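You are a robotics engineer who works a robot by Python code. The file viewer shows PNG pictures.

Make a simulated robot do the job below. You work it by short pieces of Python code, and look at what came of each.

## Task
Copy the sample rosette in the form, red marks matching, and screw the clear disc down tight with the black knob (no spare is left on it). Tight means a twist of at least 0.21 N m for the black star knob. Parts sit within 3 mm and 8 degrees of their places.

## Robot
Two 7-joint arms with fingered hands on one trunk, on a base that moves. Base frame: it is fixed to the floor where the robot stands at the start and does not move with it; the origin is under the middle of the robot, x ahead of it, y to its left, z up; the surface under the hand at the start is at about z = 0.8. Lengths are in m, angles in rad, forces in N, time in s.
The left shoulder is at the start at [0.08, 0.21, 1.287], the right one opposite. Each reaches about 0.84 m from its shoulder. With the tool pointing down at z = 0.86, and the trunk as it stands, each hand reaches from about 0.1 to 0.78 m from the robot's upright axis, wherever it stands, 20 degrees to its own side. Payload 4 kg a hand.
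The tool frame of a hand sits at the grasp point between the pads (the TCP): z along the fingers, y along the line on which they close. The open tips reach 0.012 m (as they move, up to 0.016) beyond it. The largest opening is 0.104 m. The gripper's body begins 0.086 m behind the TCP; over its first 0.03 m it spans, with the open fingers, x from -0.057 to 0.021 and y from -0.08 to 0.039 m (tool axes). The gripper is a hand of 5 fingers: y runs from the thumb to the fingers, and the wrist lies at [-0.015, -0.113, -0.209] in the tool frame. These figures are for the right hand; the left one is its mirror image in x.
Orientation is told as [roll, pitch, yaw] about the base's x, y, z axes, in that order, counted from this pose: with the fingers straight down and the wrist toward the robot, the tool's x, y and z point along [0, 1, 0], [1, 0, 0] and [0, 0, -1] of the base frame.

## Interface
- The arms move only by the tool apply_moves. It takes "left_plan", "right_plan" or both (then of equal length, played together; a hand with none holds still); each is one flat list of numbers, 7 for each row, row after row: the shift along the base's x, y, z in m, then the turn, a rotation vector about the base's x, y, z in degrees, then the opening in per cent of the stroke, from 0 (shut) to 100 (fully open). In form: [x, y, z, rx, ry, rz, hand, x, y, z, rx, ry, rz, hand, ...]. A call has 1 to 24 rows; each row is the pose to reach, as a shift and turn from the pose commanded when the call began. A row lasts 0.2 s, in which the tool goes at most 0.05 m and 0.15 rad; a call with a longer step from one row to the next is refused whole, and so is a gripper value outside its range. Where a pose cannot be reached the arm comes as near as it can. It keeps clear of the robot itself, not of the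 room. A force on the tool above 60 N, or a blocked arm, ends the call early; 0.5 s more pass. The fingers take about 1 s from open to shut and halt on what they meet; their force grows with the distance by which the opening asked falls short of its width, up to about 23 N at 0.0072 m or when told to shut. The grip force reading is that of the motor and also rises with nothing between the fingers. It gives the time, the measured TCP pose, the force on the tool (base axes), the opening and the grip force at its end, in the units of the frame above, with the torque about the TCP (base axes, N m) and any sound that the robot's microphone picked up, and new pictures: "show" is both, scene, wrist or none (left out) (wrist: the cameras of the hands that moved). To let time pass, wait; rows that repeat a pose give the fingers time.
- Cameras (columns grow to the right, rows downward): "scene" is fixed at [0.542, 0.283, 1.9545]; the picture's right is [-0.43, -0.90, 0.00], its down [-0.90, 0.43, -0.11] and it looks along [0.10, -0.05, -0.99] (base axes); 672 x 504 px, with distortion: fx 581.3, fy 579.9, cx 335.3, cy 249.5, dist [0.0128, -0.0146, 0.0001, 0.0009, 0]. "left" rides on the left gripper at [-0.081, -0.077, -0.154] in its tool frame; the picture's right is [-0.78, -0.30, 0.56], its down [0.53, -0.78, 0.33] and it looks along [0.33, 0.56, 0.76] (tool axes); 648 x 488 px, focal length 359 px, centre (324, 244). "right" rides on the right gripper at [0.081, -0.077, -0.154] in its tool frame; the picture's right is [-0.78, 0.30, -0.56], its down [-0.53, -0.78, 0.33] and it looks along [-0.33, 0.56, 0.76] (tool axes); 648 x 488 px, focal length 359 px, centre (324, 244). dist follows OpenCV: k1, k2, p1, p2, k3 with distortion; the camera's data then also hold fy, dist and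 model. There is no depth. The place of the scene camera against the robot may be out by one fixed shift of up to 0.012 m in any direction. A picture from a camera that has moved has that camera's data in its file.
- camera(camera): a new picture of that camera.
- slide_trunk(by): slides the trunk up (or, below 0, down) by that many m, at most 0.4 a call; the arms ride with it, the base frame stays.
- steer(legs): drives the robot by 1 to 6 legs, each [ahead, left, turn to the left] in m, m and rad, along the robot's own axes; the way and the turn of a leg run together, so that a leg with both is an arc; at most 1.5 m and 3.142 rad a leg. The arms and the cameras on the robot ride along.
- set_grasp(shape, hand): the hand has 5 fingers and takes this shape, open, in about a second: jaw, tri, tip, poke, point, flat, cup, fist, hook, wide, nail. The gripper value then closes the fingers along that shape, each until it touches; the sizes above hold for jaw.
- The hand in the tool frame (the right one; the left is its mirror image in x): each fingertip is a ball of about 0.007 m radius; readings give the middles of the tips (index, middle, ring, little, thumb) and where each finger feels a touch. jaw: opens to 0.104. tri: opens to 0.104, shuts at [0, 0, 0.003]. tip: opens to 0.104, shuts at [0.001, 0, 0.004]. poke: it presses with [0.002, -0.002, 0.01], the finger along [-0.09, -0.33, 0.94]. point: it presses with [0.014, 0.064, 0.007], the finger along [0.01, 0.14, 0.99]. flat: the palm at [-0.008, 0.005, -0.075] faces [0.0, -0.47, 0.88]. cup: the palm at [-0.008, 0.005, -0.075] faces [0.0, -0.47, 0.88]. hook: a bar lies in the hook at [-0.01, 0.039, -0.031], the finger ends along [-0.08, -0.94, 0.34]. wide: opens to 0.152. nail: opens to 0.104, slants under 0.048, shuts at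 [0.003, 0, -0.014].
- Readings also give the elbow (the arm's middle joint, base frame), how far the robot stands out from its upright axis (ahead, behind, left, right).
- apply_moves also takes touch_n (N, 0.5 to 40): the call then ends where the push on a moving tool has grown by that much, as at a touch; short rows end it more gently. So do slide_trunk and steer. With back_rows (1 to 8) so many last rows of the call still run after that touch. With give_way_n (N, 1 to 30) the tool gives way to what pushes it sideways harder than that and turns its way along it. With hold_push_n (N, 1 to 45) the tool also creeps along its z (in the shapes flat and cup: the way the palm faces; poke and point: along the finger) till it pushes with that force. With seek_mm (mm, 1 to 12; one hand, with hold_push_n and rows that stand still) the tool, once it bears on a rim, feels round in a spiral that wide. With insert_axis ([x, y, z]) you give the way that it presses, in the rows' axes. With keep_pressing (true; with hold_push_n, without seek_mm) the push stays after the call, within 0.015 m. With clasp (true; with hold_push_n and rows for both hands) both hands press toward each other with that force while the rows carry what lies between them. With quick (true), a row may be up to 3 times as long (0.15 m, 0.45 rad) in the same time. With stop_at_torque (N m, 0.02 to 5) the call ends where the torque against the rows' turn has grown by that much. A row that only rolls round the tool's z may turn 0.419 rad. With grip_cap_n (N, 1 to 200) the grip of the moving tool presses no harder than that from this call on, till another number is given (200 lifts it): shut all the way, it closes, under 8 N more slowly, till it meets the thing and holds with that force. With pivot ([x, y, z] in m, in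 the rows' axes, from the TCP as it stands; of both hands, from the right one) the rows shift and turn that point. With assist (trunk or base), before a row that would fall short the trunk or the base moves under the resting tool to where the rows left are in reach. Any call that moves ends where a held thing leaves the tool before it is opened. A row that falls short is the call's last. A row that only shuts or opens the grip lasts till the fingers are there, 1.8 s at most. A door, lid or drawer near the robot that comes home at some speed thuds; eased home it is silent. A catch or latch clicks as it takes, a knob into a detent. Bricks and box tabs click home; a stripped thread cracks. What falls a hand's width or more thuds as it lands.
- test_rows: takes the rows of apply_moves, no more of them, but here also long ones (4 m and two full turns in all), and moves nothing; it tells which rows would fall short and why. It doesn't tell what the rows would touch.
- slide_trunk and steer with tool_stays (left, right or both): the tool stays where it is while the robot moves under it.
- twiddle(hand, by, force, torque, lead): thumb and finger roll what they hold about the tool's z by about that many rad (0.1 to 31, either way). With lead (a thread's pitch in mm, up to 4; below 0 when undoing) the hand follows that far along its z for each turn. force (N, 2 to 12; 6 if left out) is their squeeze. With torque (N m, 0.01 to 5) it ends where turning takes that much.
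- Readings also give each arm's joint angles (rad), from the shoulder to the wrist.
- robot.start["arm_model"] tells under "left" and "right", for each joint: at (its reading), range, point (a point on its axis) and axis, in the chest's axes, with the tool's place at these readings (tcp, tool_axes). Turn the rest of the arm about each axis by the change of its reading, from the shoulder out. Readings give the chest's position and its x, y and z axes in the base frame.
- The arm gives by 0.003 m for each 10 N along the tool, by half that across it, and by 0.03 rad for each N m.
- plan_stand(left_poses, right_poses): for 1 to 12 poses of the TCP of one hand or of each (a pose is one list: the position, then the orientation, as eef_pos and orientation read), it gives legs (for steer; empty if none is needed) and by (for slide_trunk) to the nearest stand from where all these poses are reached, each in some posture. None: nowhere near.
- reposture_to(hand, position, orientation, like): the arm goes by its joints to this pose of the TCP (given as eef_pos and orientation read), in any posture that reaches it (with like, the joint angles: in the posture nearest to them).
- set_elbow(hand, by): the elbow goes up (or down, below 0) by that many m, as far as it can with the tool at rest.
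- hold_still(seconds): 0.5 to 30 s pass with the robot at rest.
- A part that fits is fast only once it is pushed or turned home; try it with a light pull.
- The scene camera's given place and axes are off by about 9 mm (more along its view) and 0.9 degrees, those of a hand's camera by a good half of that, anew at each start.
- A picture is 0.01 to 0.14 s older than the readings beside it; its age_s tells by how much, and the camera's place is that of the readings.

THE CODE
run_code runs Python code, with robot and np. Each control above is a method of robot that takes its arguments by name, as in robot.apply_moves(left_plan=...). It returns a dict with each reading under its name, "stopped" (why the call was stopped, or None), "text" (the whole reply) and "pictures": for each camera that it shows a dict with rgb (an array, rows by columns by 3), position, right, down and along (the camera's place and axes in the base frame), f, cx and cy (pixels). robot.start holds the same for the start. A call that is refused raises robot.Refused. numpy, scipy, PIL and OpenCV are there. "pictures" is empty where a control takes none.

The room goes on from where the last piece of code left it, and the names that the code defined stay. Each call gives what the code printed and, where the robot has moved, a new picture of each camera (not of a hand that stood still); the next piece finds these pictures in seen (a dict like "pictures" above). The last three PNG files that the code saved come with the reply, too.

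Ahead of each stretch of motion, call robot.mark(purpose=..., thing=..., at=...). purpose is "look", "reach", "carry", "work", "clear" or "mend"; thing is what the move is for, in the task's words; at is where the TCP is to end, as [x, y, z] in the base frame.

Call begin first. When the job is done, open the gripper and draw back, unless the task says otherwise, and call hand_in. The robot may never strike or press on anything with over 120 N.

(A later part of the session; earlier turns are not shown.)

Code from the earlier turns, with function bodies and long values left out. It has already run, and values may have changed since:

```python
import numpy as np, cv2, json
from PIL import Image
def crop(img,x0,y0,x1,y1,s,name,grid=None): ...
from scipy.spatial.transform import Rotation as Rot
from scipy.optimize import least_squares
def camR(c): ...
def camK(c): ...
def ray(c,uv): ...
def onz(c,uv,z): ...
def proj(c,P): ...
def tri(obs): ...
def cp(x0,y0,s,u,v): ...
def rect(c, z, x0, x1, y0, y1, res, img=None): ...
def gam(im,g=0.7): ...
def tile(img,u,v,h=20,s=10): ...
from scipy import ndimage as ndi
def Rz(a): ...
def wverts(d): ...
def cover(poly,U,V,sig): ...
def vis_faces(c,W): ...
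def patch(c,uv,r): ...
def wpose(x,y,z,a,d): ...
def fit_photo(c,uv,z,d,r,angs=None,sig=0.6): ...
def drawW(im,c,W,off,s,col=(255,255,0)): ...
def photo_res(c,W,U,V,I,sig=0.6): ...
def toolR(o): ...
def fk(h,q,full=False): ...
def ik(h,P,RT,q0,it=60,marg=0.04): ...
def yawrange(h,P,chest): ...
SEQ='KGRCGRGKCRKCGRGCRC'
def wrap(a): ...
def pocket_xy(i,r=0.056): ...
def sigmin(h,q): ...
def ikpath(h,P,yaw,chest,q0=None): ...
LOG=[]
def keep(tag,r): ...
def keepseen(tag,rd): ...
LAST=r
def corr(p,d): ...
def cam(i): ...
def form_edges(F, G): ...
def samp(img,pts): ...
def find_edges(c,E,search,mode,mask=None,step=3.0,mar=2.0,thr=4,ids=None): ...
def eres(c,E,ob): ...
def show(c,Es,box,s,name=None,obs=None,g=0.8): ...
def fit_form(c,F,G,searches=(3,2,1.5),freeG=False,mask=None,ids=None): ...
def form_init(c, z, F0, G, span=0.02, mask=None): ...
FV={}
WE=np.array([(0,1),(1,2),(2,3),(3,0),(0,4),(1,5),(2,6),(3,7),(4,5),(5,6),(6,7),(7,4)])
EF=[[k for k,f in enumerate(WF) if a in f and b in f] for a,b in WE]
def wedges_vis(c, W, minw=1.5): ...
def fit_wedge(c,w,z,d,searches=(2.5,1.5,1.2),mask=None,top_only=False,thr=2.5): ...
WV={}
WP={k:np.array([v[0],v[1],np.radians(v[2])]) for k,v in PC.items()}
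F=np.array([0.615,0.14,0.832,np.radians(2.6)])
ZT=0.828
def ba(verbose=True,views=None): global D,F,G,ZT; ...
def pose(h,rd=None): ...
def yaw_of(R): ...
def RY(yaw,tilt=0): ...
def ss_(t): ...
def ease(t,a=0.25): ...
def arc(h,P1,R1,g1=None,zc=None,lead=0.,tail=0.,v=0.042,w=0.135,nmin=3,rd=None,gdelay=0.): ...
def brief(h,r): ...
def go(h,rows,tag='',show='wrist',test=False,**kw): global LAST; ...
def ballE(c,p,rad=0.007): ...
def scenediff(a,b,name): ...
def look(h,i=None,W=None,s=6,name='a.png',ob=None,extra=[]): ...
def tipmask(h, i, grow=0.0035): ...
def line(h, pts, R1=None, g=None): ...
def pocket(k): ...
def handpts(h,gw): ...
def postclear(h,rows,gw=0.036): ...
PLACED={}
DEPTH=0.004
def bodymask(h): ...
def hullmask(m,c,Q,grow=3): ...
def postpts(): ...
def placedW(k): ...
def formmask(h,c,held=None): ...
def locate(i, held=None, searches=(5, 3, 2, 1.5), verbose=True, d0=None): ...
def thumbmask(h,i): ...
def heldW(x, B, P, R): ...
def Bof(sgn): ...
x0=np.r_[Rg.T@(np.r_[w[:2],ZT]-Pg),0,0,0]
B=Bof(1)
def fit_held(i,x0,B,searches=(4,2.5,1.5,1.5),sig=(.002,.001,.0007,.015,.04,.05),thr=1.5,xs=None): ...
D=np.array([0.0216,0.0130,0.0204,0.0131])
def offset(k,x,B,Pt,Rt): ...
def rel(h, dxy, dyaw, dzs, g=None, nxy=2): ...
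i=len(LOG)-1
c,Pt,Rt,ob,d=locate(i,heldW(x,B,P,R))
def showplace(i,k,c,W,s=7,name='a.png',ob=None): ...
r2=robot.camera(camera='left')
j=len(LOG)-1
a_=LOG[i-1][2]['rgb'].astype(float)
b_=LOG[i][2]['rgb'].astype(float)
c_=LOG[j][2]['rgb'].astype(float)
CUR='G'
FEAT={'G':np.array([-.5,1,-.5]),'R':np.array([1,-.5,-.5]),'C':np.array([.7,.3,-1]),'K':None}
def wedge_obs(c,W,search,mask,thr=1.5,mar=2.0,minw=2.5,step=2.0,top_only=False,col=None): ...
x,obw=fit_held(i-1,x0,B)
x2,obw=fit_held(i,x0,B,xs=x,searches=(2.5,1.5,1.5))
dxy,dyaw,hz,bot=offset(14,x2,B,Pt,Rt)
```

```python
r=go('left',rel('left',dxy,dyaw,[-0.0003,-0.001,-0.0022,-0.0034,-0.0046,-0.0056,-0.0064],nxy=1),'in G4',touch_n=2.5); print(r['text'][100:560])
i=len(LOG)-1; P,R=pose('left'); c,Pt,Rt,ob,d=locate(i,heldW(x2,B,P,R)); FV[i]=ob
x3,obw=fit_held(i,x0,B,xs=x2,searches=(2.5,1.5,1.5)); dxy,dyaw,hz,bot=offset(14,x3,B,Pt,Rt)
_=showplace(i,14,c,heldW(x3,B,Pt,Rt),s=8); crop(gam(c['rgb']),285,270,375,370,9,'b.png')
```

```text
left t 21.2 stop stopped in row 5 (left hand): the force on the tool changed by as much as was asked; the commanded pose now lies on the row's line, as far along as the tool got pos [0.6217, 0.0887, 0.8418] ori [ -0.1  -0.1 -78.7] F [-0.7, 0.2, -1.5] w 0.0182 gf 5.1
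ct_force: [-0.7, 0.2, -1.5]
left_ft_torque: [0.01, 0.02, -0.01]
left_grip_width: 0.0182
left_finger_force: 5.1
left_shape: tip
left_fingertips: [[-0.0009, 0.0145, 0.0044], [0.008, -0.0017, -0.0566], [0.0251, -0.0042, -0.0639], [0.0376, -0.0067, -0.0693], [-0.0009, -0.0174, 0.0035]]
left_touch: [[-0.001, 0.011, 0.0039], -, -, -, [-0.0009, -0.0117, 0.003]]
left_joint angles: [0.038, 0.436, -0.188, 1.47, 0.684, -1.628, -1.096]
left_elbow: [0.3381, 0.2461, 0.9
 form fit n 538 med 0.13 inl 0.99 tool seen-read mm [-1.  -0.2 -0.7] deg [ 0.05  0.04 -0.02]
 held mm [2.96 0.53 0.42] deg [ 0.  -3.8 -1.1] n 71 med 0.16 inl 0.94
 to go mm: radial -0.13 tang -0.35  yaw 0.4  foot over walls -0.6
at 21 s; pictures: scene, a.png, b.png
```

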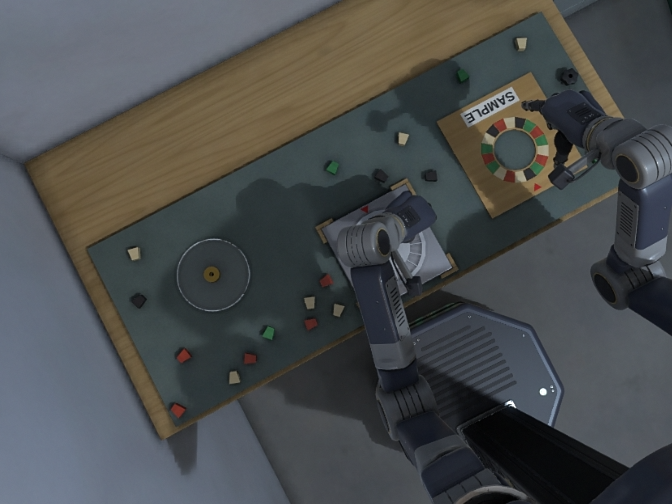

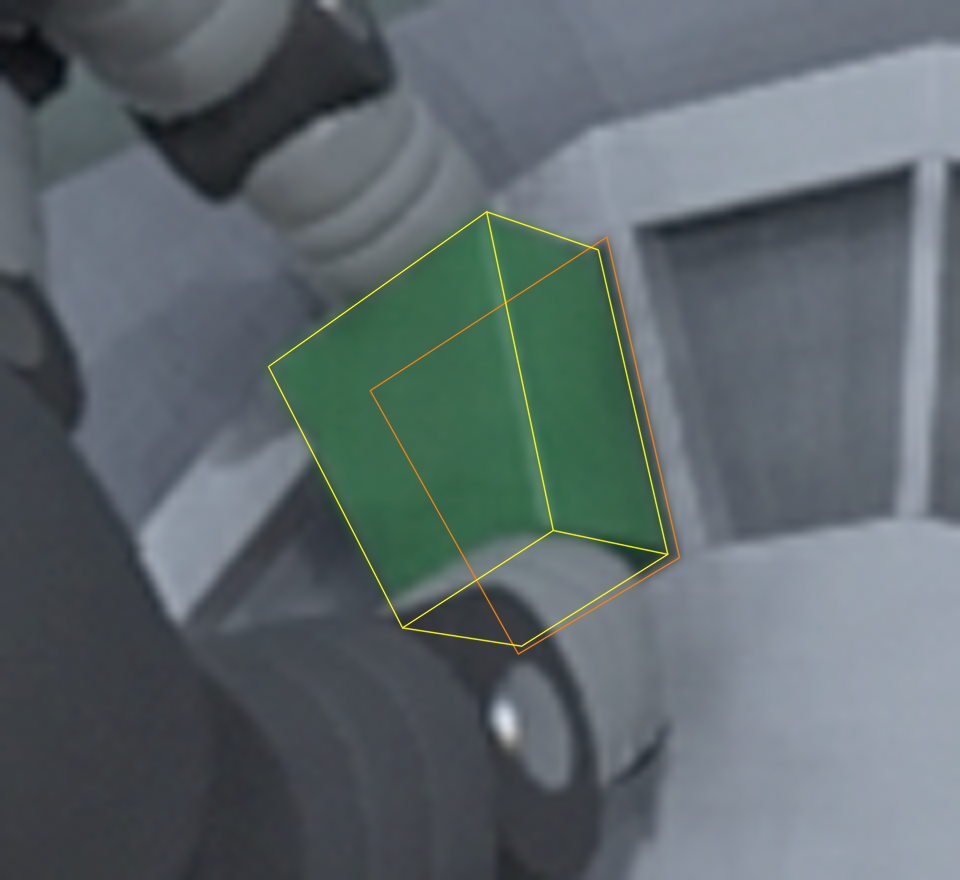

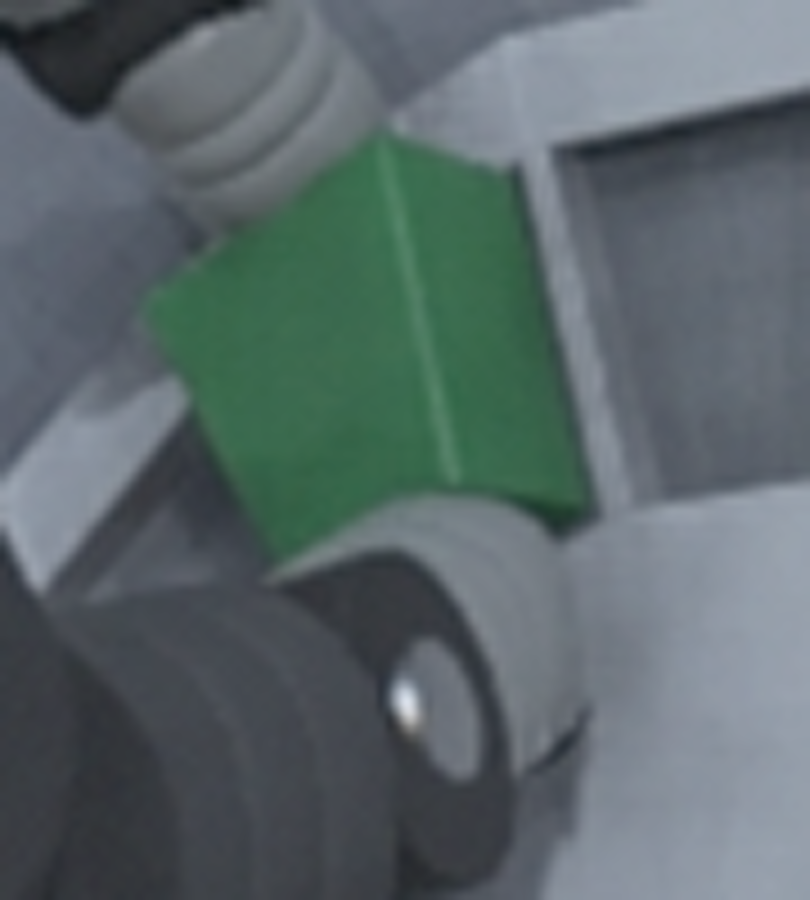

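```python
for j in range(len(LOG)-5,len(LOG)):
    t_,n,p,rd=LOG[j]; P_,R_=pose('left',rd)
    print(j,t_,n,p['position'],np.round(R_.T@(p['position']-P_),4),np.round(camR(p)@R_,3).ravel(),p['age_s'])
print(r['pictures'].keys(), seen.keys())
Image.fromarray(np.hstack([tile(gam(LOG[j][2]['rgb']),325,315,45,7) for j in (i-1,i)])).save('a.png')
```

```text
12 grip G4 left [0.7186 0.2531 0.9808] [-0.0821 -0.0785 -0.1555] [-0.777 -0.295  0.556  0.533 -0.778  0.331  0.335  0.554  0.762] 0.033
13 hover G4 left [0.525  0.1431 1.0099] [-0.0815 -0.0766 -0.1523] [-0.776 -0.297  0.556  0.535 -0.776  0.333  0.333  0.556  0.762] 0.033
14 low G4 left [0.5255 0.1411 0.9979] [-0.0813 -0.0765 -0.1531] [-0.777 -0.297  0.555  0.534 -0.777  0.332  0.333  0.555  0.763] 0.05
15 again left [0.5255 0.1411 0.9979] [-0.0813 -0.0765 -0.1531] [-0.777 -0.297  0.555  0.534 -0.777  0.332  0.333  0.555  0.763] 0.05
16 in G4 left [0.5286 0.1476 0.9966] [-0.08   -0.0757 -0.1548] [-0.776 -0.297  0.556  0.535 -0.777  0.331  0.334  0.555  0.762] 0.037
dict_keys(['left']) dict_keys(['scene', 'right', 'left'])
at 21 s; pictures: a.png
```

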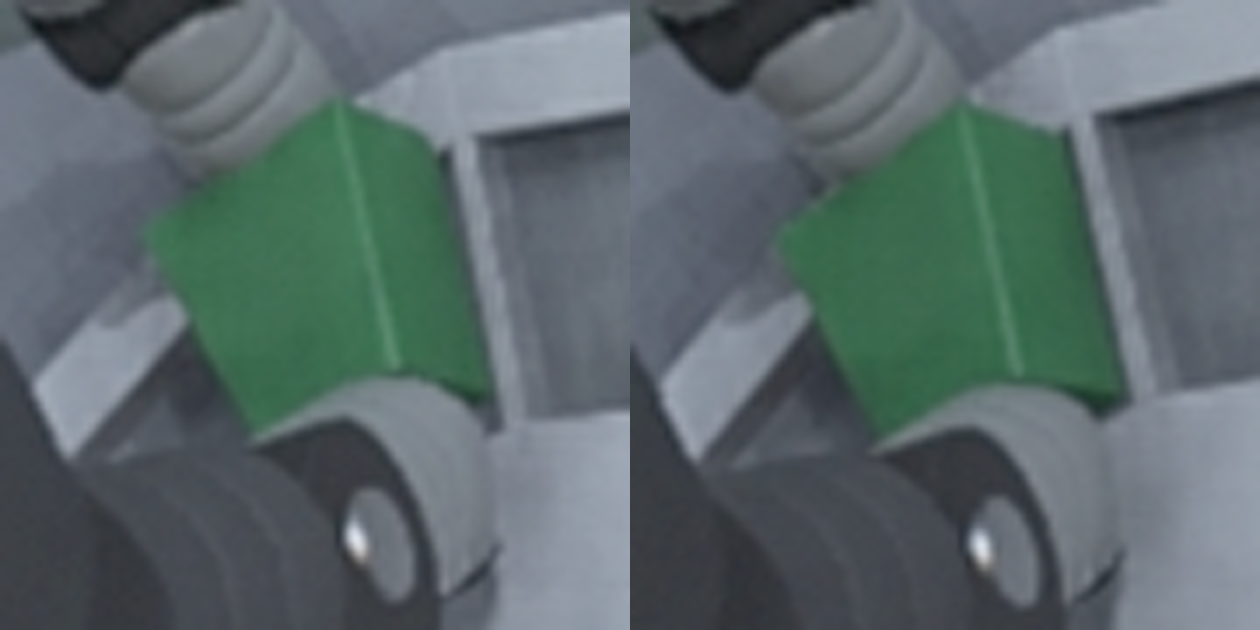

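```python
MOUNT={}
def mounts():
    for h in('left','right'):
        L=[(l[2],l[3]) for l in LOG if l[1]==h and h+'_eef_pos' in l[3] and l[0]!='again']
        Rm=Rot.from_matrix([camR(p)@toolR(rd[h+'_orientation']) for p,rd in L]).mean().as_matrix()
        off=np.array([(camR(p).T@Rm).T@(p['position']-np.array(rd[h+'_eef_pos'])) for p,rd in L])
        print(h,len(L),off.mean(0).round(4),off.std(0).round(4),Rm.round(4).ravel())
        MOUNT[h]=(np.array([-0.081 if h=='left' else 0.081,-0.077,-0.154]),Rm)
mounts()
M=np.diag([-1,1,1.]); Rl=MOUNT['left'][1]; Rr=np.diag([-1,1,1.])@MOUNT['right'][1]@M
Rm=Rot.from_matrix([Rl,Rl,Rr]).mean().as_matrix(); MOUNT['left']=(MOUNT['left'][0],Rm); MOUNT['right']=(MOUNT['right'][0],np.diag([-1,1,1.])@Rm@M)
def pose_pic(h,p):
    o,Rm=MOUNT[h]; R=Rot.from_matrix(camR(p).T@Rm).as_matrix(); return np.array(p['position'])-R@o,R
def pose(h,rd=None):
    rd=LAST if rd is None else rd
    if 'pic_'+h not in rd:
        if rd is LAST: rd['pic_'+h]=rd['pictures'][h] if h in rd.get('pictures',{}) else robot.camera(camera=h)['pictures'][h]
        else: return np.array(rd[h+'_eef_pos'],float),toolR(rd[h+'_orientation'])
    return pose_pic(h,rd['pic_'+h])
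def keep(tag,r):
    for n,p in r['pictures'].items():
        rd={k:v for k,v in (r if 't' in r else LAST).items() if k not in('pictures','text','arm_model')}; rd['pic_'+n]=p; LOG.append((tag,n,p,rd))
for j,(t_,n,p,rd) in enumerate(LOG):
    if n!='scene': rd=dict(rd); rd['pic_'+n]=p; LOG[j]=(t_,n,p,rd)
for j in range(9,len(LOG)):
    P_,R_=pose('left',LOG[j][3]); print(j,LOG[j][0],P_.round(4),round(yaw_of(R_),2),np.degrees(R_[:2,2]).round(2))
for j in (12,13,14,16): x3,obw=fit_held(j,x0,B,xs=x2)
P,R=pose('left'); c,Pt,Rt,ob,d=locate(i,heldW(x3,B,P,R)); dxy,dyaw,hz,bot=offset(14,x3,B,Pt,Rt)
```

```text
left 9 [-0.082  -0.0769 -0.1542] [0.001  0.0012 0.0011] [-0.7768 -0.2957  0.5561  0.5341 -0.7772  0.3327  0.3338  0.5554  0.7616]
right 2 [ 0.0816 -0.0762 -0.1533] [0.0001 0.0003 0.0011] [-0.776   0.2956 -0.5572 -0.5346 -0.777   0.3323 -0.3348  0.5557  0.761 ]
9 pre G4 [0.7971 0.3148 0.8621] 14.13 [-0.03 -0.01]
10 pre G4 [0.7659 0.3558 0.8546] 22.95 [-0.07 -0.1 ]
11 touch G4 [0.7626 0.3546 0.8249] 19.66 [0.32 0.03]
12 grip G4 [0.764  0.3556 0.8271] 19.26 [-0.22  0.25]
13 hover G4 [0.6205 0.0866 0.8553] -77.09 [-0.24  0.17]
14 low G4 [0.6216 0.0865 0.843 ] -76.18 [-0.36  0.29]
15 again [0.6216 0.0865 0.843 ] -76.18 [-0.36  0.29]
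16 in G4 [0.6229 0.0878 0.8425] -78.7 [-0.08 -0.05]
 held mm [ 1.93 -0.54  0.66] deg [0.1 0.9 0.9] n 69 med 0.12 inl 0.97
 held mm [ 2.37 -0.15  0.94] deg [ 0.1 -1.3  1.1] n 68 med 0.21 inl 0.96
 held mm [ 1.38 -0.4   0.86] deg [-0.  -0.3 -1.9] n 68 med 0.1 inl 0.99
 held mm [ 1.79 -0.67  0.84] deg [ 0.1 -3.8 -1.2] n 68 med 0.15 inl 0.96
 form fit n 545 med 0.12 inl 0.99 tool seen-read mm [-1.  -0.2 -0.7] deg [ 0.05  0.04 -0.02]
 to go mm: radial 0.02 tang -0.22  yaw 0.4  foot over walls -0.3
at 21 s; pictures: none, as the robot has not moved
```

```python
robot.mark(purpose='clear',thing='green wedge',at=[*pocket(14)[0],0.87])
r=go('left',[[0,0,0,0,0,0,30]],'open G4'); print(r['text'][100:560])
i=len(LOG)-1; P,R=pose('left'); c,Pt,Rt,ob,d=locate(i,placedW(14)); FV[i]=ob
def fit_seated(c,k,mask,searches=(4,2.5,1.5,1.5),verbose=True):
    # top face of a wedge in pocket k: shift (radial, tangential, up) from the seat and turn about these axes
    xy,a=pocket(k); A=Rz(np.radians(a)); o=np.r_[xy,F[2]-DEPTH+D[3]]; sig=np.array([.0008,.0008,.003,.1,.1,.05])
    Wf=lambda x:(wverts(D)@Rot.from_rotvec(x[3:]).as_matrix().T+x[:3])@A.T+o
    x=np.zeros(6)
    for s in searches:
        ob=wedge_obs(c,Wf(x),s,mask,col=SEQ[k]); 
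        if len(ob)<8: return None,ob,Wf(x)
        W=Wf(x); uv=proj(c,W)[WE][ob[:,0].astype(int)]; t=np.linalg.norm(ob[:,1:3]-uv[:,0],axis=1)/np.linalg.norm(uv[:,1]-uv[:,0],axis=1)
        ob=ob[(ob[:,0]<4)|((ob[:,0]<8)&(t<0.5))]
        def f(y):
            e=eres(c,Wf(y)[WE],ob); k_=max(0.5,s/3.5); return np.r_[np.sign(e)*np.sqrt(k_*k_*np.log1p((e/k_)**2))/1.0,y/sig]
        x=least_squares(f,x,x_scale=[1e-3]*3+[.05]*3).x
    e=eres(c,Wf(x)[WE],ob)
    if verbose: print(' seat',k,'mm',np.round(x[:3]*1e3,2),'deg',np.round(np.degrees(x[3:]),1),'top over walls %.1f'%((Wf(x)[:4,2].mean()-F[2])*1e3),'n',len(ob),'med',np.median(abs(e)).round(2))
    return x,ob,Wf(x)
xs_,ob,W=fit_seated(c,14,thumbmask('left',i))
_=showplace(i,14,c,W,s=8,ob=ob); crop(gam(c['rgb']),285,270,375,370,9,'b.png')
```

```text
left t 22.7 stop None pos [0.6217, 0.0882, 0.842] ori [  0.   -0.1 -78.7] F [-0.3, -0.2, -0.6] w 0.0297 gf 0.1
orce: [-0.3, -0.2, -0.6]
left_mean force: [-0.21, 0.34, -0.22]
left_ft_torque: [0.02, -0.02, -0.02]
left_grip_width: 0.0297
left_finger_force: 0.1
left_shape: tip
left_fingertips: [[0.0005, 0.0232, 0.0046], [0.0081, -0.0032, -0.0479], [0.0254, -0.0077, -0.0569], [0.0368, -0.0084, -0.0629], [-0.0002, -0.0228, 0.0032]]
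left_joint angles: [0.038, 0.436, -0.19, 1.471, 0.686, -1.627, -1.096]
left_elbow: [0.3381, 0.2461, 0.939]
right_eef_pos: [0.659, -0.1576, 0.
 form fit n 528 med 0.13 inl 1.0 tool seen-read mm [-1.1 -0.2 -0.7] deg [ 0.06  0.02 -0.01]
 seat 14 mm [ 0.22 -0.12  0.11] deg [0.7 1.  0.3] top over walls 9.2 n 61 med 0.09
at 23 s; pictures: scene, left, a.png, b.png
```

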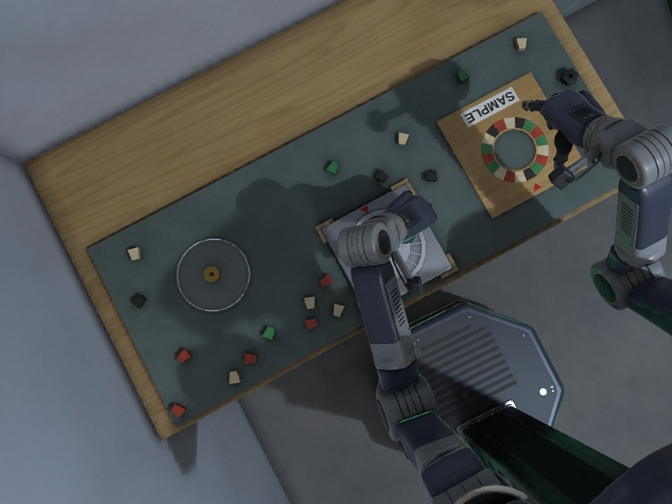

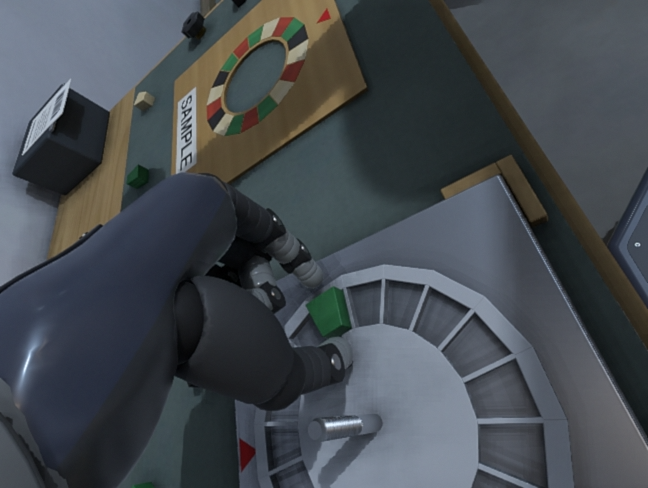

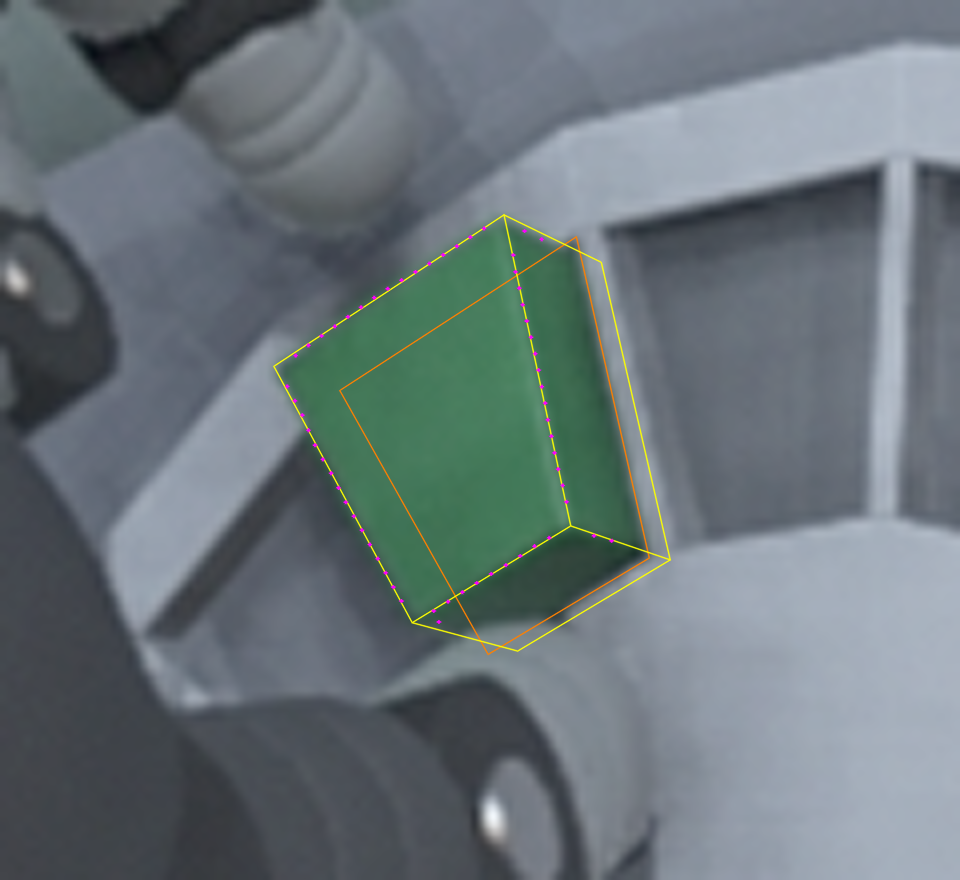

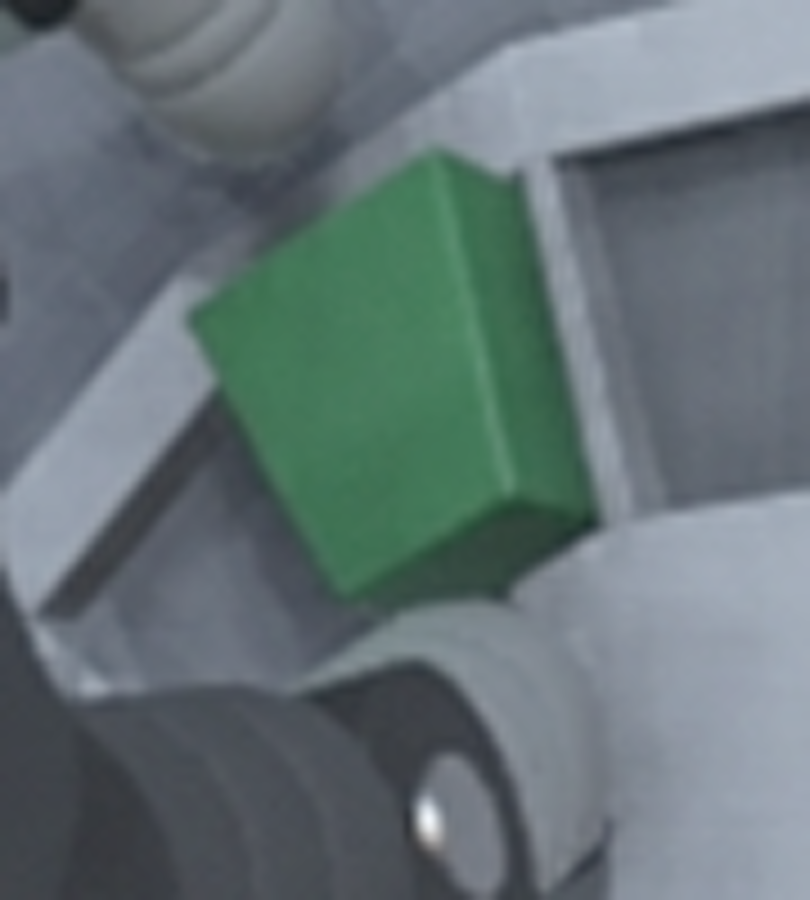

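```python
PLACED[14]='G4'
ZG=ZT+0.002
PINCH={'left':np.array([-0.0004,0.0]),'right':np.array([0.0004,0.0])}
J={}
def fit_lying(i,k,searches=(6,4,2.5,1.5,1.5)):
    global CUR; CUR=k[0]
    h=LOG[i][1]; c=cam(i); m=tipmask(h,i)|thumbmask(h,i); w=WP[k].copy()
    for s in searches:
        ob=wedge_obs(c,wpose(w[0],w[1],ZT,w[2],D),s,m,thr=1.2)
        if len(ob)<12: return None,ob
        w=least_squares(lambda p:eres(c,wpose(p[0],p[1],ZT,p[2],D)[WE],ob),w,loss='cauchy',f_scale=max(0.5,s/3.5),x_scale=[1e-3,1e-3,0.1]).x
    e=eres(c,wpose(w[0],w[1],ZT,w[2],D)[WE],ob); ok=len(ob)>35 and np.mean(abs(e)<0.9)>0.7
    print(' lying',k,np.round(w[:2],4),np.degrees(w[2]).round(1),'vs expected',np.round((w[:2]-WP[k][:2])*1e3,1),np.degrees(w[2]-WP[k][2]).round(1),'n',len(ob),'inl',np.mean(abs(e)<0.9).round(2))
    J['im_ly']=look(h,i,wpose(w[0],w[1],ZT,w[2],D),s=3,name=None)
    return (w if ok else None),ob
def play(h,rows,tag,**kw):
    # long paths go in two calls
    rows=np.array(rows)
    t=robot.test_rows(**{h+'_plan':[float(round(x,5)) for x in rows[:24].ravel()]})
    if not t.get('every row is in reach',False) and 'every row is in reach' not in t['text']: print(t['text']); raise RuntimeError('out of reach')
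    if len(rows)<=24: return go(h,rows,tag,**kw)
    n=len(rows)//2; r=go(h,rows[:n],tag+' mid',**kw)
    if r['stopped']: return r
    b=rows[n-1]; rest=rows[n:].copy(); rest[:,:3]-=b[:3]; rest[:,3:6]=np.degrees((Rot.from_rotvec(np.radians(rest[:,3:6]))*Rot.from_rotvec(np.radians(b[3:6])).inv()).as_rotvec())
    return go(h,rest,tag,**kw)
NAME={'R':'red wedge','G':'green wedge','C':'cream wedge','K':'black wedge'}
def best_arc(h,P1,R1,g,gw,zmin,lead,tail,need=10,**kw):
    for zc in np.arange(zmin,0.93,0.01):
        rows=arc(h,P1,R1,g,zc=zc,lead=lead,tail=tail,w=0.145,v=0.046,**kw); cl=postclear(h,rows,gw)
        if cl[2:-2].min()>=min(need+4,cl[0],cl[-1])-1 : break
    print(' path rows',len(rows),'zc',round(zc,3),'post clearance',cl.min(),cl[2:-2].min()); return rows
def reach(h,k,yaw,kp,tilt=0,g=33,zmin=0.872):
    w=WP[k]; sgn=1 if abs(wrap(yaw-np.degrees(w[2])))<90 else -1; yaw=np.degrees(w[2])+(0 if sgn>0 else 180)
    J.clear(); J.update(h=h,k=k,kp=kp,sgn=sgn,tilt=tilt,g=g); assert SEQ[kp]==k[0] and kp not in PLACED
    robot.mark(purpose='reach',thing=NAME[k[0]],at=[float(w[0]),float(w[1]),float(ZG)])
    rows=best_arc(h,[w[0],w[1],0.853],RY(yaw,tilt),g,0.034,zmin,1.3,1,gdelay=1)
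    r=play(h,rows,'pre '+k); assert not r['stopped']
    J['w'],ob=fit_lying(len(LOG)-1,k)
    if J['w'] is not None: WV[len(LOG)-1,k]=ob
def sheet(keys,name='a.png'):
    ims=[cv2.resize(J[k],(480,450)) for k in keys if k in J]
    while len(ims)>3 and len(ims)%3: ims.append(ims[0]*0)
    Image.fromarray(np.vstack([np.hstack(ims[a:a+3]) for a in range(0,len(ims),3)])).save(name)
reach('left','R1',-86,16); sheet(['im_ly'])
```

```text
path rows 8 zc 0.902 post clearance 7 11
left t 24.8 stop None pos [0.6025, 0.2795, 0.8519] ori [ -0.2   0.3 -86.3] F [-0.8, -0.2, 0.3] w 0.0322 gf 0.1
 lying R1 [0.6032 0.2768] -86.5 vs expected [ 0.6 -1.8] -0.4 n 76 inl 1.0
at 25 s; pictures: scene, left, a.png
```

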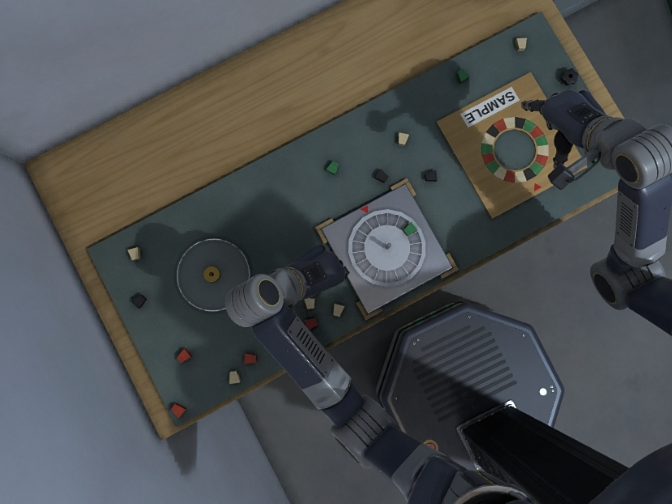

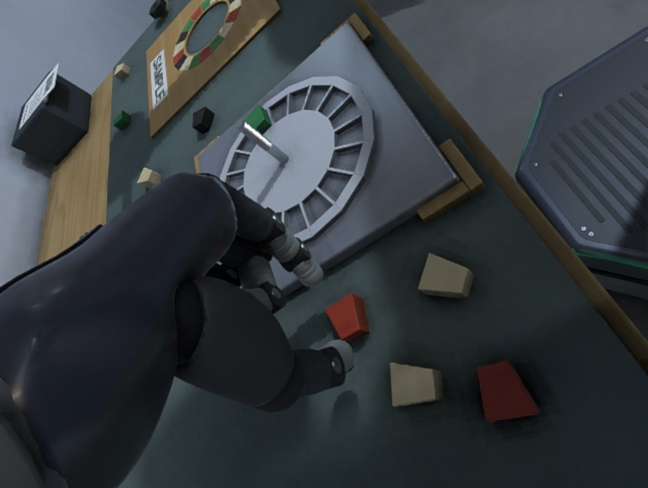

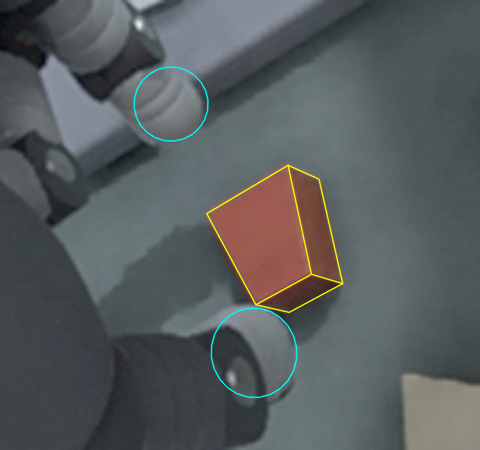

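```python
def grasp(dzx=0.0):
    h,k,w,sgn=J['h'],J['k'],J['w'],J['sgn']; P,R=pose(h); R1=RY(np.degrees(w[2])+(0 if sgn>0 else 180),J['tilt'])
    zerr=0.2*(LAST[h+'_eef_pos'][2]-P[2])
    # the point between the tips (tool z 0.0035) goes 1.5 mm under the wedge's top
    tgt=np.r_[w[:2],ZT-0.0015+dzx-zerr]-R1@np.r_[PINCH[h],0.0035]
    pts=[[*(P[:2]+(tgt[:2]-P[:2])*min(1,f*2.2)),P[2]+(tgt[2]-P[2])*f] for f in(0.3,0.7,0.93,1,1)]
    r=go(h,line(h,pts,R1,g=[J['g']]*4+[0]),'grip '+k,grip_cap_n=J.get('cap',5)); assert not r['stopped']
    print(' touch',r.get(h+'_touch'))
    i=len(LOG)-1; Pg,Rg=pose(h); t=np.radians(J['tilt']); J['B']=Rot.from_rotvec([0,-t,0]).as_matrix()@Bof(sgn)
    top=Rg.T@(np.r_[w[:2],ZT]-Pg); nom=np.r_[PINCH[h],0.0035]+R1.T@np.array([0,0,0.0015-dzx])
    J['x0']=np.r_[top[0],0,0.5*(top[2]+nom[2]),0,0,0]; print(' top by pose',np.round(top*1e3,1))
    J['x'],ob=fit_held(i,J['x0'],J['B']); J['im_gr']=look(h,i,heldW(J['x'],J['B'],Pg,Rg),s=3,name=None)
    assert 0.016<r[h+'_grip_width']<0.024
def measure(tag):
    h=J['h']; i=len(LOG)-1; P,R=pose(h); c,Pt,Rt,ob,d=locate(i,heldW(J['x'],J['B'],P,R)); FV[i]=ob
    J['x'],obw=fit_held(i,J['x0'],J['B'],xs=J['x']); J['off']=offset(J['kp'],J['x'],J['B'],Pt,Rt)
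    J['im_'+tag]=showplace(i,J['kp'],c,heldW(J['x'],J['B'],Pt,Rt),s=4,name=None)
def carry(hover=0.013,zmin=0.872):
    h,k,kp,x,B=J['h'],J['k'],J['kp'],J['x'],J['B']; xy,a=pocket(kp)
    R1=RY(a+(0 if J['sgn']>0 else 180),J['tilt']); W=heldW(x,B,np.zeros(3),R1); ax=W[4]+W[5]-W[6]-W[7]
    R1=Rz(np.radians(wrap(a-np.degrees(np.arctan2(ax[1],ax[0])))))@R1; P1=np.r_[xy,F[2]+hover]-heldW(x,B,np.zeros(3),R1)[4:].mean(0)
    robot.mark(purpose='carry',thing=NAME[k[0]],at=[float(P1[0]),float(P1[1]),float(P1[2]-hover-0.002)])
    r=play(h,best_arc(h,P1,R1,0,0.02,zmin,1,1.5),'hover '+k); assert not r['stopped']
    measure('hov')
def lower(to=0.0025):
    h=J['h']; dxy,dyaw,hz,bot=J['off']; dz=-(hz-to); assert np.linalg.norm(dxy)<0.006 and abs(dyaw)<8
    r=go(h,rel(h,dxy,dyaw,[dz*0.15,dz*0.65,dz],nxy=1),'low '+J['k']); assert not r['stopped']; measure('low')
grasp(); carry(); sheet(['im_ly','im_gr','im_hov'])
```

```text
left t 27.1 stop None pos [0.6049, 0.28, 0.8266] ori [  0.1  -0.1 -86.2] F [0.0, 0.3, 2.0] w 0.0141 gf 5.8
 touch [[-0.0005, 0.0104, 0.0046], None, None, None, [-0.0007, -0.0122, 0.0032]]
 top by pose [0.1 1.4 2.1]
 held mm [-0.96 -0.83  2.05] deg [0.  0.6 0.1] n 71 med 0.16 inl 0.97
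Traceback (most recent call last):
  File "code37", line 29, in <module>
    grasp(); carry(); sheet(['im_ly','im_gr','im_hov'])
    ~~~~~^^
  File "code37", line 14, in grasp
    assert 0.016<r[h+'_grip_width']<0.024
           ^^^^^^^^^^^^^^^^^^^^^^^^^^^^^^
AssertionError
at 27 s; pictures: scene, left
```

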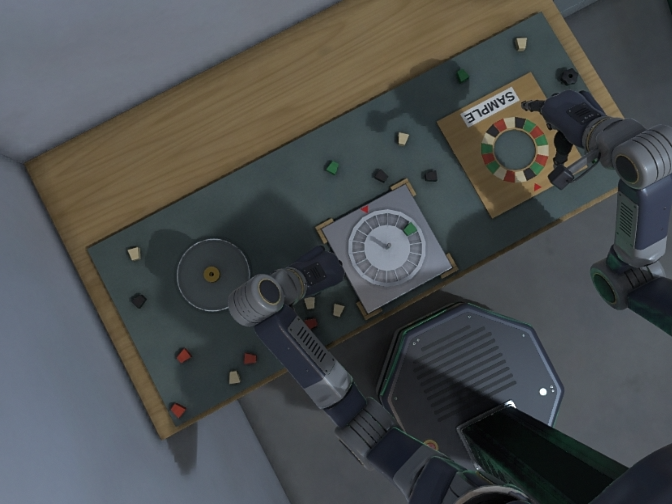

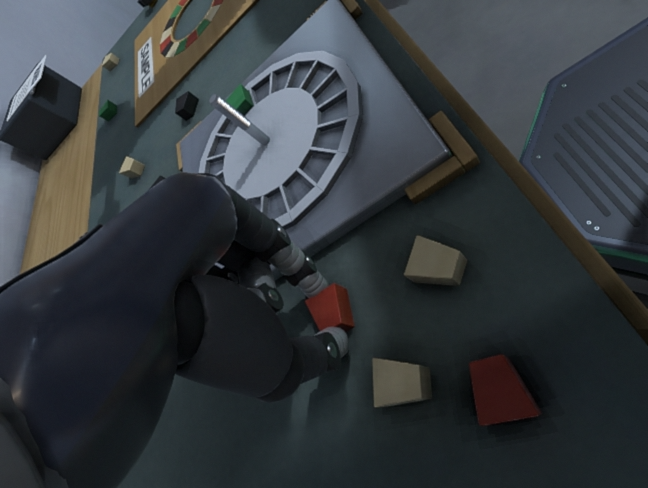

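```python
print(LAST['text'][:620])
_=look('left',W=heldW(J['x'],J['B'],*pose('left')),s=6)
```

```text
t: 27.1
left_eef_pos: [0.6049, 0.28, 0.8266]
left_orientation: [0.002, -0.001, -1.505]
left_contact_force: [0.0, 0.3, 2.0]
left_ft_torque: [-0.01, 0.03, 0.04]
left_grip_width: 0.0141
left_finger_force: 5.8
left_shape: tip
left_fingertips: [[0.0, 0.0155, 0.0055], [0.0082, -0.0035, -0.0507], [0.0253, -0.0066, -0.059], [0.0351, -0.0078, -0.0648], [0.0005, -0.0176, 0.0025]]
left_touch: [[-0.0005, 0.0104, 0.0046], -, -, -, [-0.0007, -0.0122, 0.0032]]
left_joint angles: [0.642, 0.513, -0.389, 1.337, 0.862, -1.874, -1.574]
left_elbow: [0.3329, 0.3287, 0.947]
right_eef_pos: [0.6589, -0.157, 0.9919]
right_orientation: [0.
at 27 s; pictures: a.png
```

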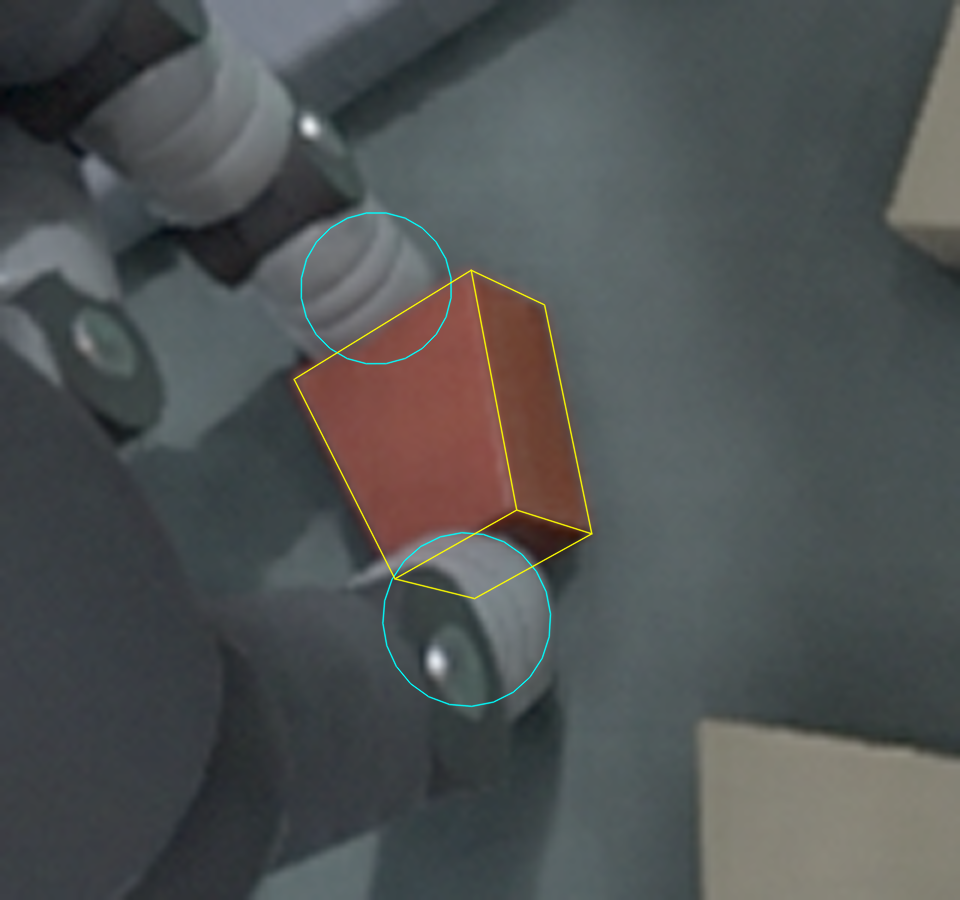

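```python
def thumbmask(h,i):
    c=cam(i); rd=LOG[i][3]; P,R=pose(h,rd); m=np.zeros(c['rgb'].shape[:2],np.uint8); g=max(rd[h+'_grip_width'],0.0188)/2+0.0075
    ch=np.array([(0,-g,0.0055,0.0078),(0,-g-0.008,-0.012,0.0092),(0,-g-0.014,-0.035,0.011),(0,-0.04,-0.08,0.017)])
    for a,b in zip(ch,ch[1:]):
        for t in np.linspace(0,1,8):
            q=a+(b-a)*t; X=P+R@q[:3]; u=proj(c,X); dep=(X-c['position'])@c['along']
            cv2.circle(m,(int(round(u[0])),int(round(u[1]))),int(q[3]*c['f']/dep+1.5),1,-1)
    return m>0
def grasp(dzx=0.0):
    h,k,w,sgn=J['h'],J['k'],J['w'],J['sgn']; P,R=pose(h); R1=RY(np.degrees(w[2])+(0 if sgn>0 else 180),J['tilt'])
    zerr=0.2*(LAST[h+'_eef_pos'][2]-P[2])
    tgt=np.r_[w[:2],ZT-0.0015+dzx-zerr]-R1@np.r_[PINCH[h],0.0035]
    pts=[[*(P[:2]+(tgt[:2]-P[:2])*min(1,f*2.2)),P[2]+(tgt[2]-P[2])*f] for f in(0.3,0.7,0.93,1,1)]
    r=go(h,line(h,pts,R1,g=[J['g']]*4+[0]),'grip '+k,grip_cap_n=J.get('cap',5)); assert not r['stopped']
    tc=r.get(h+'_touch'); print(' touch',tc)
    i=len(LOG)-1; Pg,Rg=pose(h); t=np.radians(J['tilt']); J['B']=Rot.from_rotvec([0,-t,0]).as_matrix()@Bof(sgn)
    top=Rg.T@(np.r_[w[:2],ZT]-Pg); nom=np.r_[PINCH[h],0.0035]+R1.T@np.array([0,0,0.0015-dzx])
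    J['x0']=np.r_[top[0],0,0.5*(top[2]+nom[2]),0,0,0]; print(' top by pose',np.round(top*1e3,1))
    J['x'],ob=fit_held(i,J['x0'],J['B']); J['im_gr']=look(h,i,heldW(J['x'],J['B'],Pg,Rg),s=3,name=None)
    assert tc and tc[0] and tc[4] and 0.018<tc[0][1]-tc[4][1]<0.026
carry(); lower(); sheet(['im_gr','im_hov','im_low']); print(LAST['text'][100:560])
```

```text
path rows 11 zc 0.882 post clearance 14 14
left t 29.7 stop None pos [0.6576, 0.1092, 0.8556] ori [ -0.1  -0.2 -37. ] F [0.3, 0.4, -0.4] w 0.0132 gf 4.6
 form fit n 466 med 0.11 inl 1.0 tool seen-read mm [-0.1  0.7  1.7] deg [ 0.03 -0.07  0.  ]
 held mm [-0.77 -0.77  2.65] deg [ 0.  -0.4 -0. ] n 74 med 0.23 inl 0.89
 to go mm: radial -2.53 tang 0.05  yaw -0.2  foot over walls 12.6
left t 30.5 stop None pos [0.6559, 0.1117, 0.8463] ori [ -0.1  -0.2 -37. ] F [-0.9, -0.6, 0.4] w 0.0132 gf 4.9
 form fit n 464 med 0.11 inl 1.0 tool seen-read mm [0.1 0.1 0.3] deg [0.08 0.01 0.01]
 held mm [-1.05 -1.04  2.39] deg [0.1 0.7 0.7] n 72 med 0.1 inl 0.94
 to go mm: radial 0.78 tang -0.19  yaw 0.6  foot over walls 3.2
ct_force: [-0.9, -0.6, 0.4]
left_ft_torque: [-0.01, 0.0, 0.0]
left_grip_width: 0.0132
left_finger_force: 4.9
left_shape: tip
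left_fingertips: [[0.0, 0.0155, 0.0055], [0.0088, -0.0024, -0.0569], [0.0251, -0.0061, -0.0643], [0.0367, -0.0065, -0.0694], [0.0, -0.0164, 0.0028]]
left_touch: [[-0.0002, 0.0095, 0.0048], -, -, -, [0.0001, -0.0121, 0.0033]]
left_joint angles: [0.202, 0.337, -0.429, 1.642, 0.386, -1.339, -0.37]
left_elbow: [0.31, 0.2675, 0.9273]
righ
at 31 s; pictures: scene, left, a.png
```

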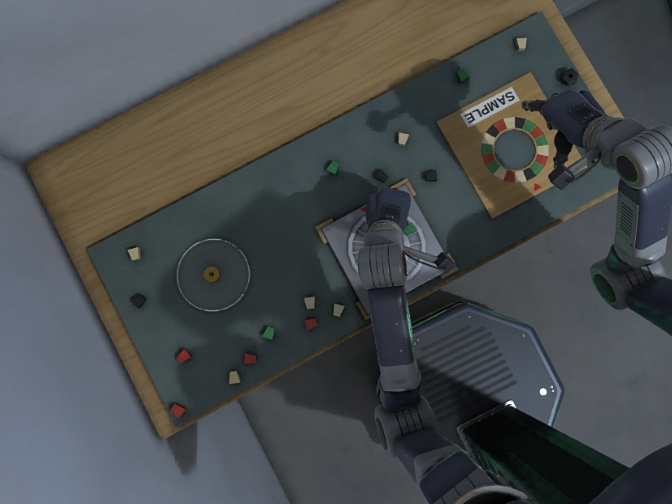

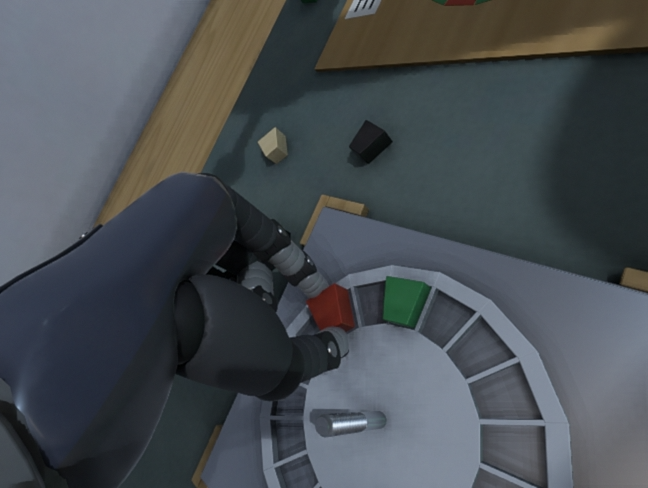

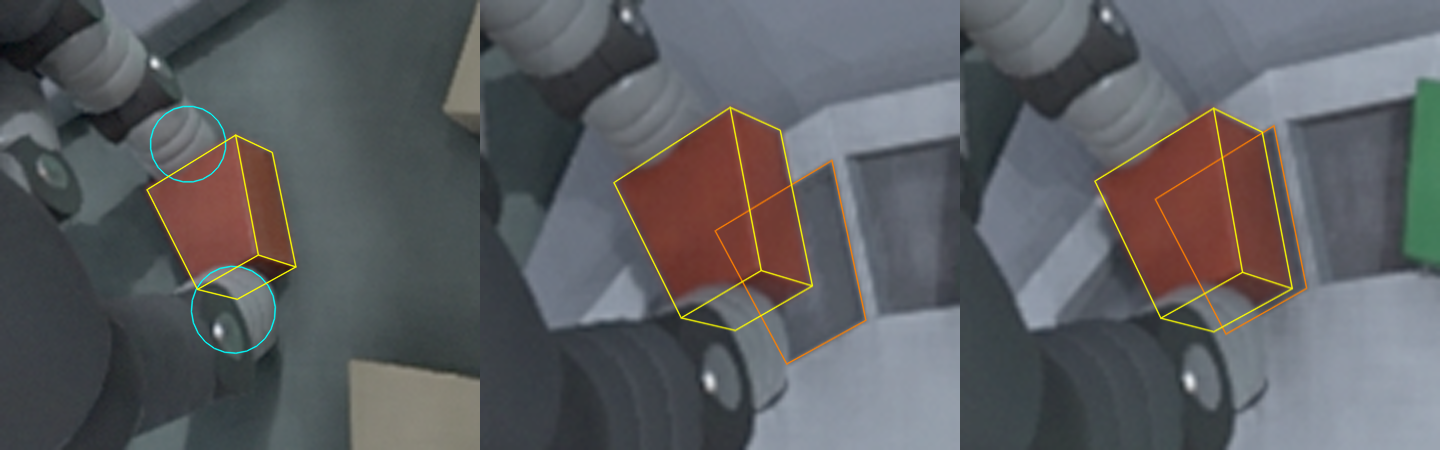

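```python
def insert(depth=0.002):
    h=J['h']; dxy,dyaw,hz,bot=J['off']; assert np.linalg.norm(dxy)<0.0022 and abs(dyaw)<4.5
    dz=-(hz+depth); n=max(3,int(round(-dz/0.0014)))
    r=go(h,rel(h,dxy,dyaw,[-0.0003]+list(np.linspace(0,dz,n+1)[1:]),nxy=1),'in '+J['k'],touch_n=2.5); measure('in')
    dxy,dyaw,hz,bot=J['off']; return np.linalg.norm(dxy)<0.001 and abs(dyaw)<3 and hz<-0.0004
def release(g=29):
    h,kp=J['h'],J['kp']; robot.mark(purpose='clear',thing=NAME[J['k'][0]],at=[*map(float,pocket(kp)[0]),0.87])
    r=go(h,[[0,0,0,0,0,0,g]],'open '+J['k'])
    i=len(LOG)-1; c,Pt,Rt,ob,d=locate(i,placedW(kp),verbose=False)
    x,ob,W=fit_seated(c,kp,thumbmask(h,i)); J['im_op']=showplace(i,kp,c,W,s=4,name=None)
    ok=x is not None and abs(x[2])<0.0013 and np.degrees(abs(x[3:5]).max())<4
    if ok: PLACED[kp]=J['k']
    print(' seated:',ok); return ok
ok=insert()
if ok: release()
sheet(['im_low','im_in','im_op'])
```

```text
left t 32.1 stop None pos [0.6554, 0.1104, 0.8414] ori [ -0.1  -0.3 -36.6] F [0.2, -0.8, 2.1] w 0.013 gf 4.7
 form fit n 444 med 0.12 inl 1.0 tool seen-read mm [ 0.1 -0.3 -0.6] deg [-0.05  0.02  0.01]
 held mm [-1.13 -0.48  2.75] deg [-0.   4.4 -0.2] n 73 med 0.26 inl 0.89
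 to go mm: radial -0.28 tang -0.85  yaw -0.9  foot over walls -2.1
left t 33.6 stop None pos [0.6553, 0.1105, 0.8409] ori [ -0.1  -0.2 -36.6] F [-1.0, 0.2, 0.9] w 0.0299 gf 0.0
 seat 16 mm [-0.27  0.06 -0.55] deg [1.4 0.3 0. ] top over walls 8.6 n 60 med 0.13
 seated: True
at 34 s; pictures: scene, left, a.png
```

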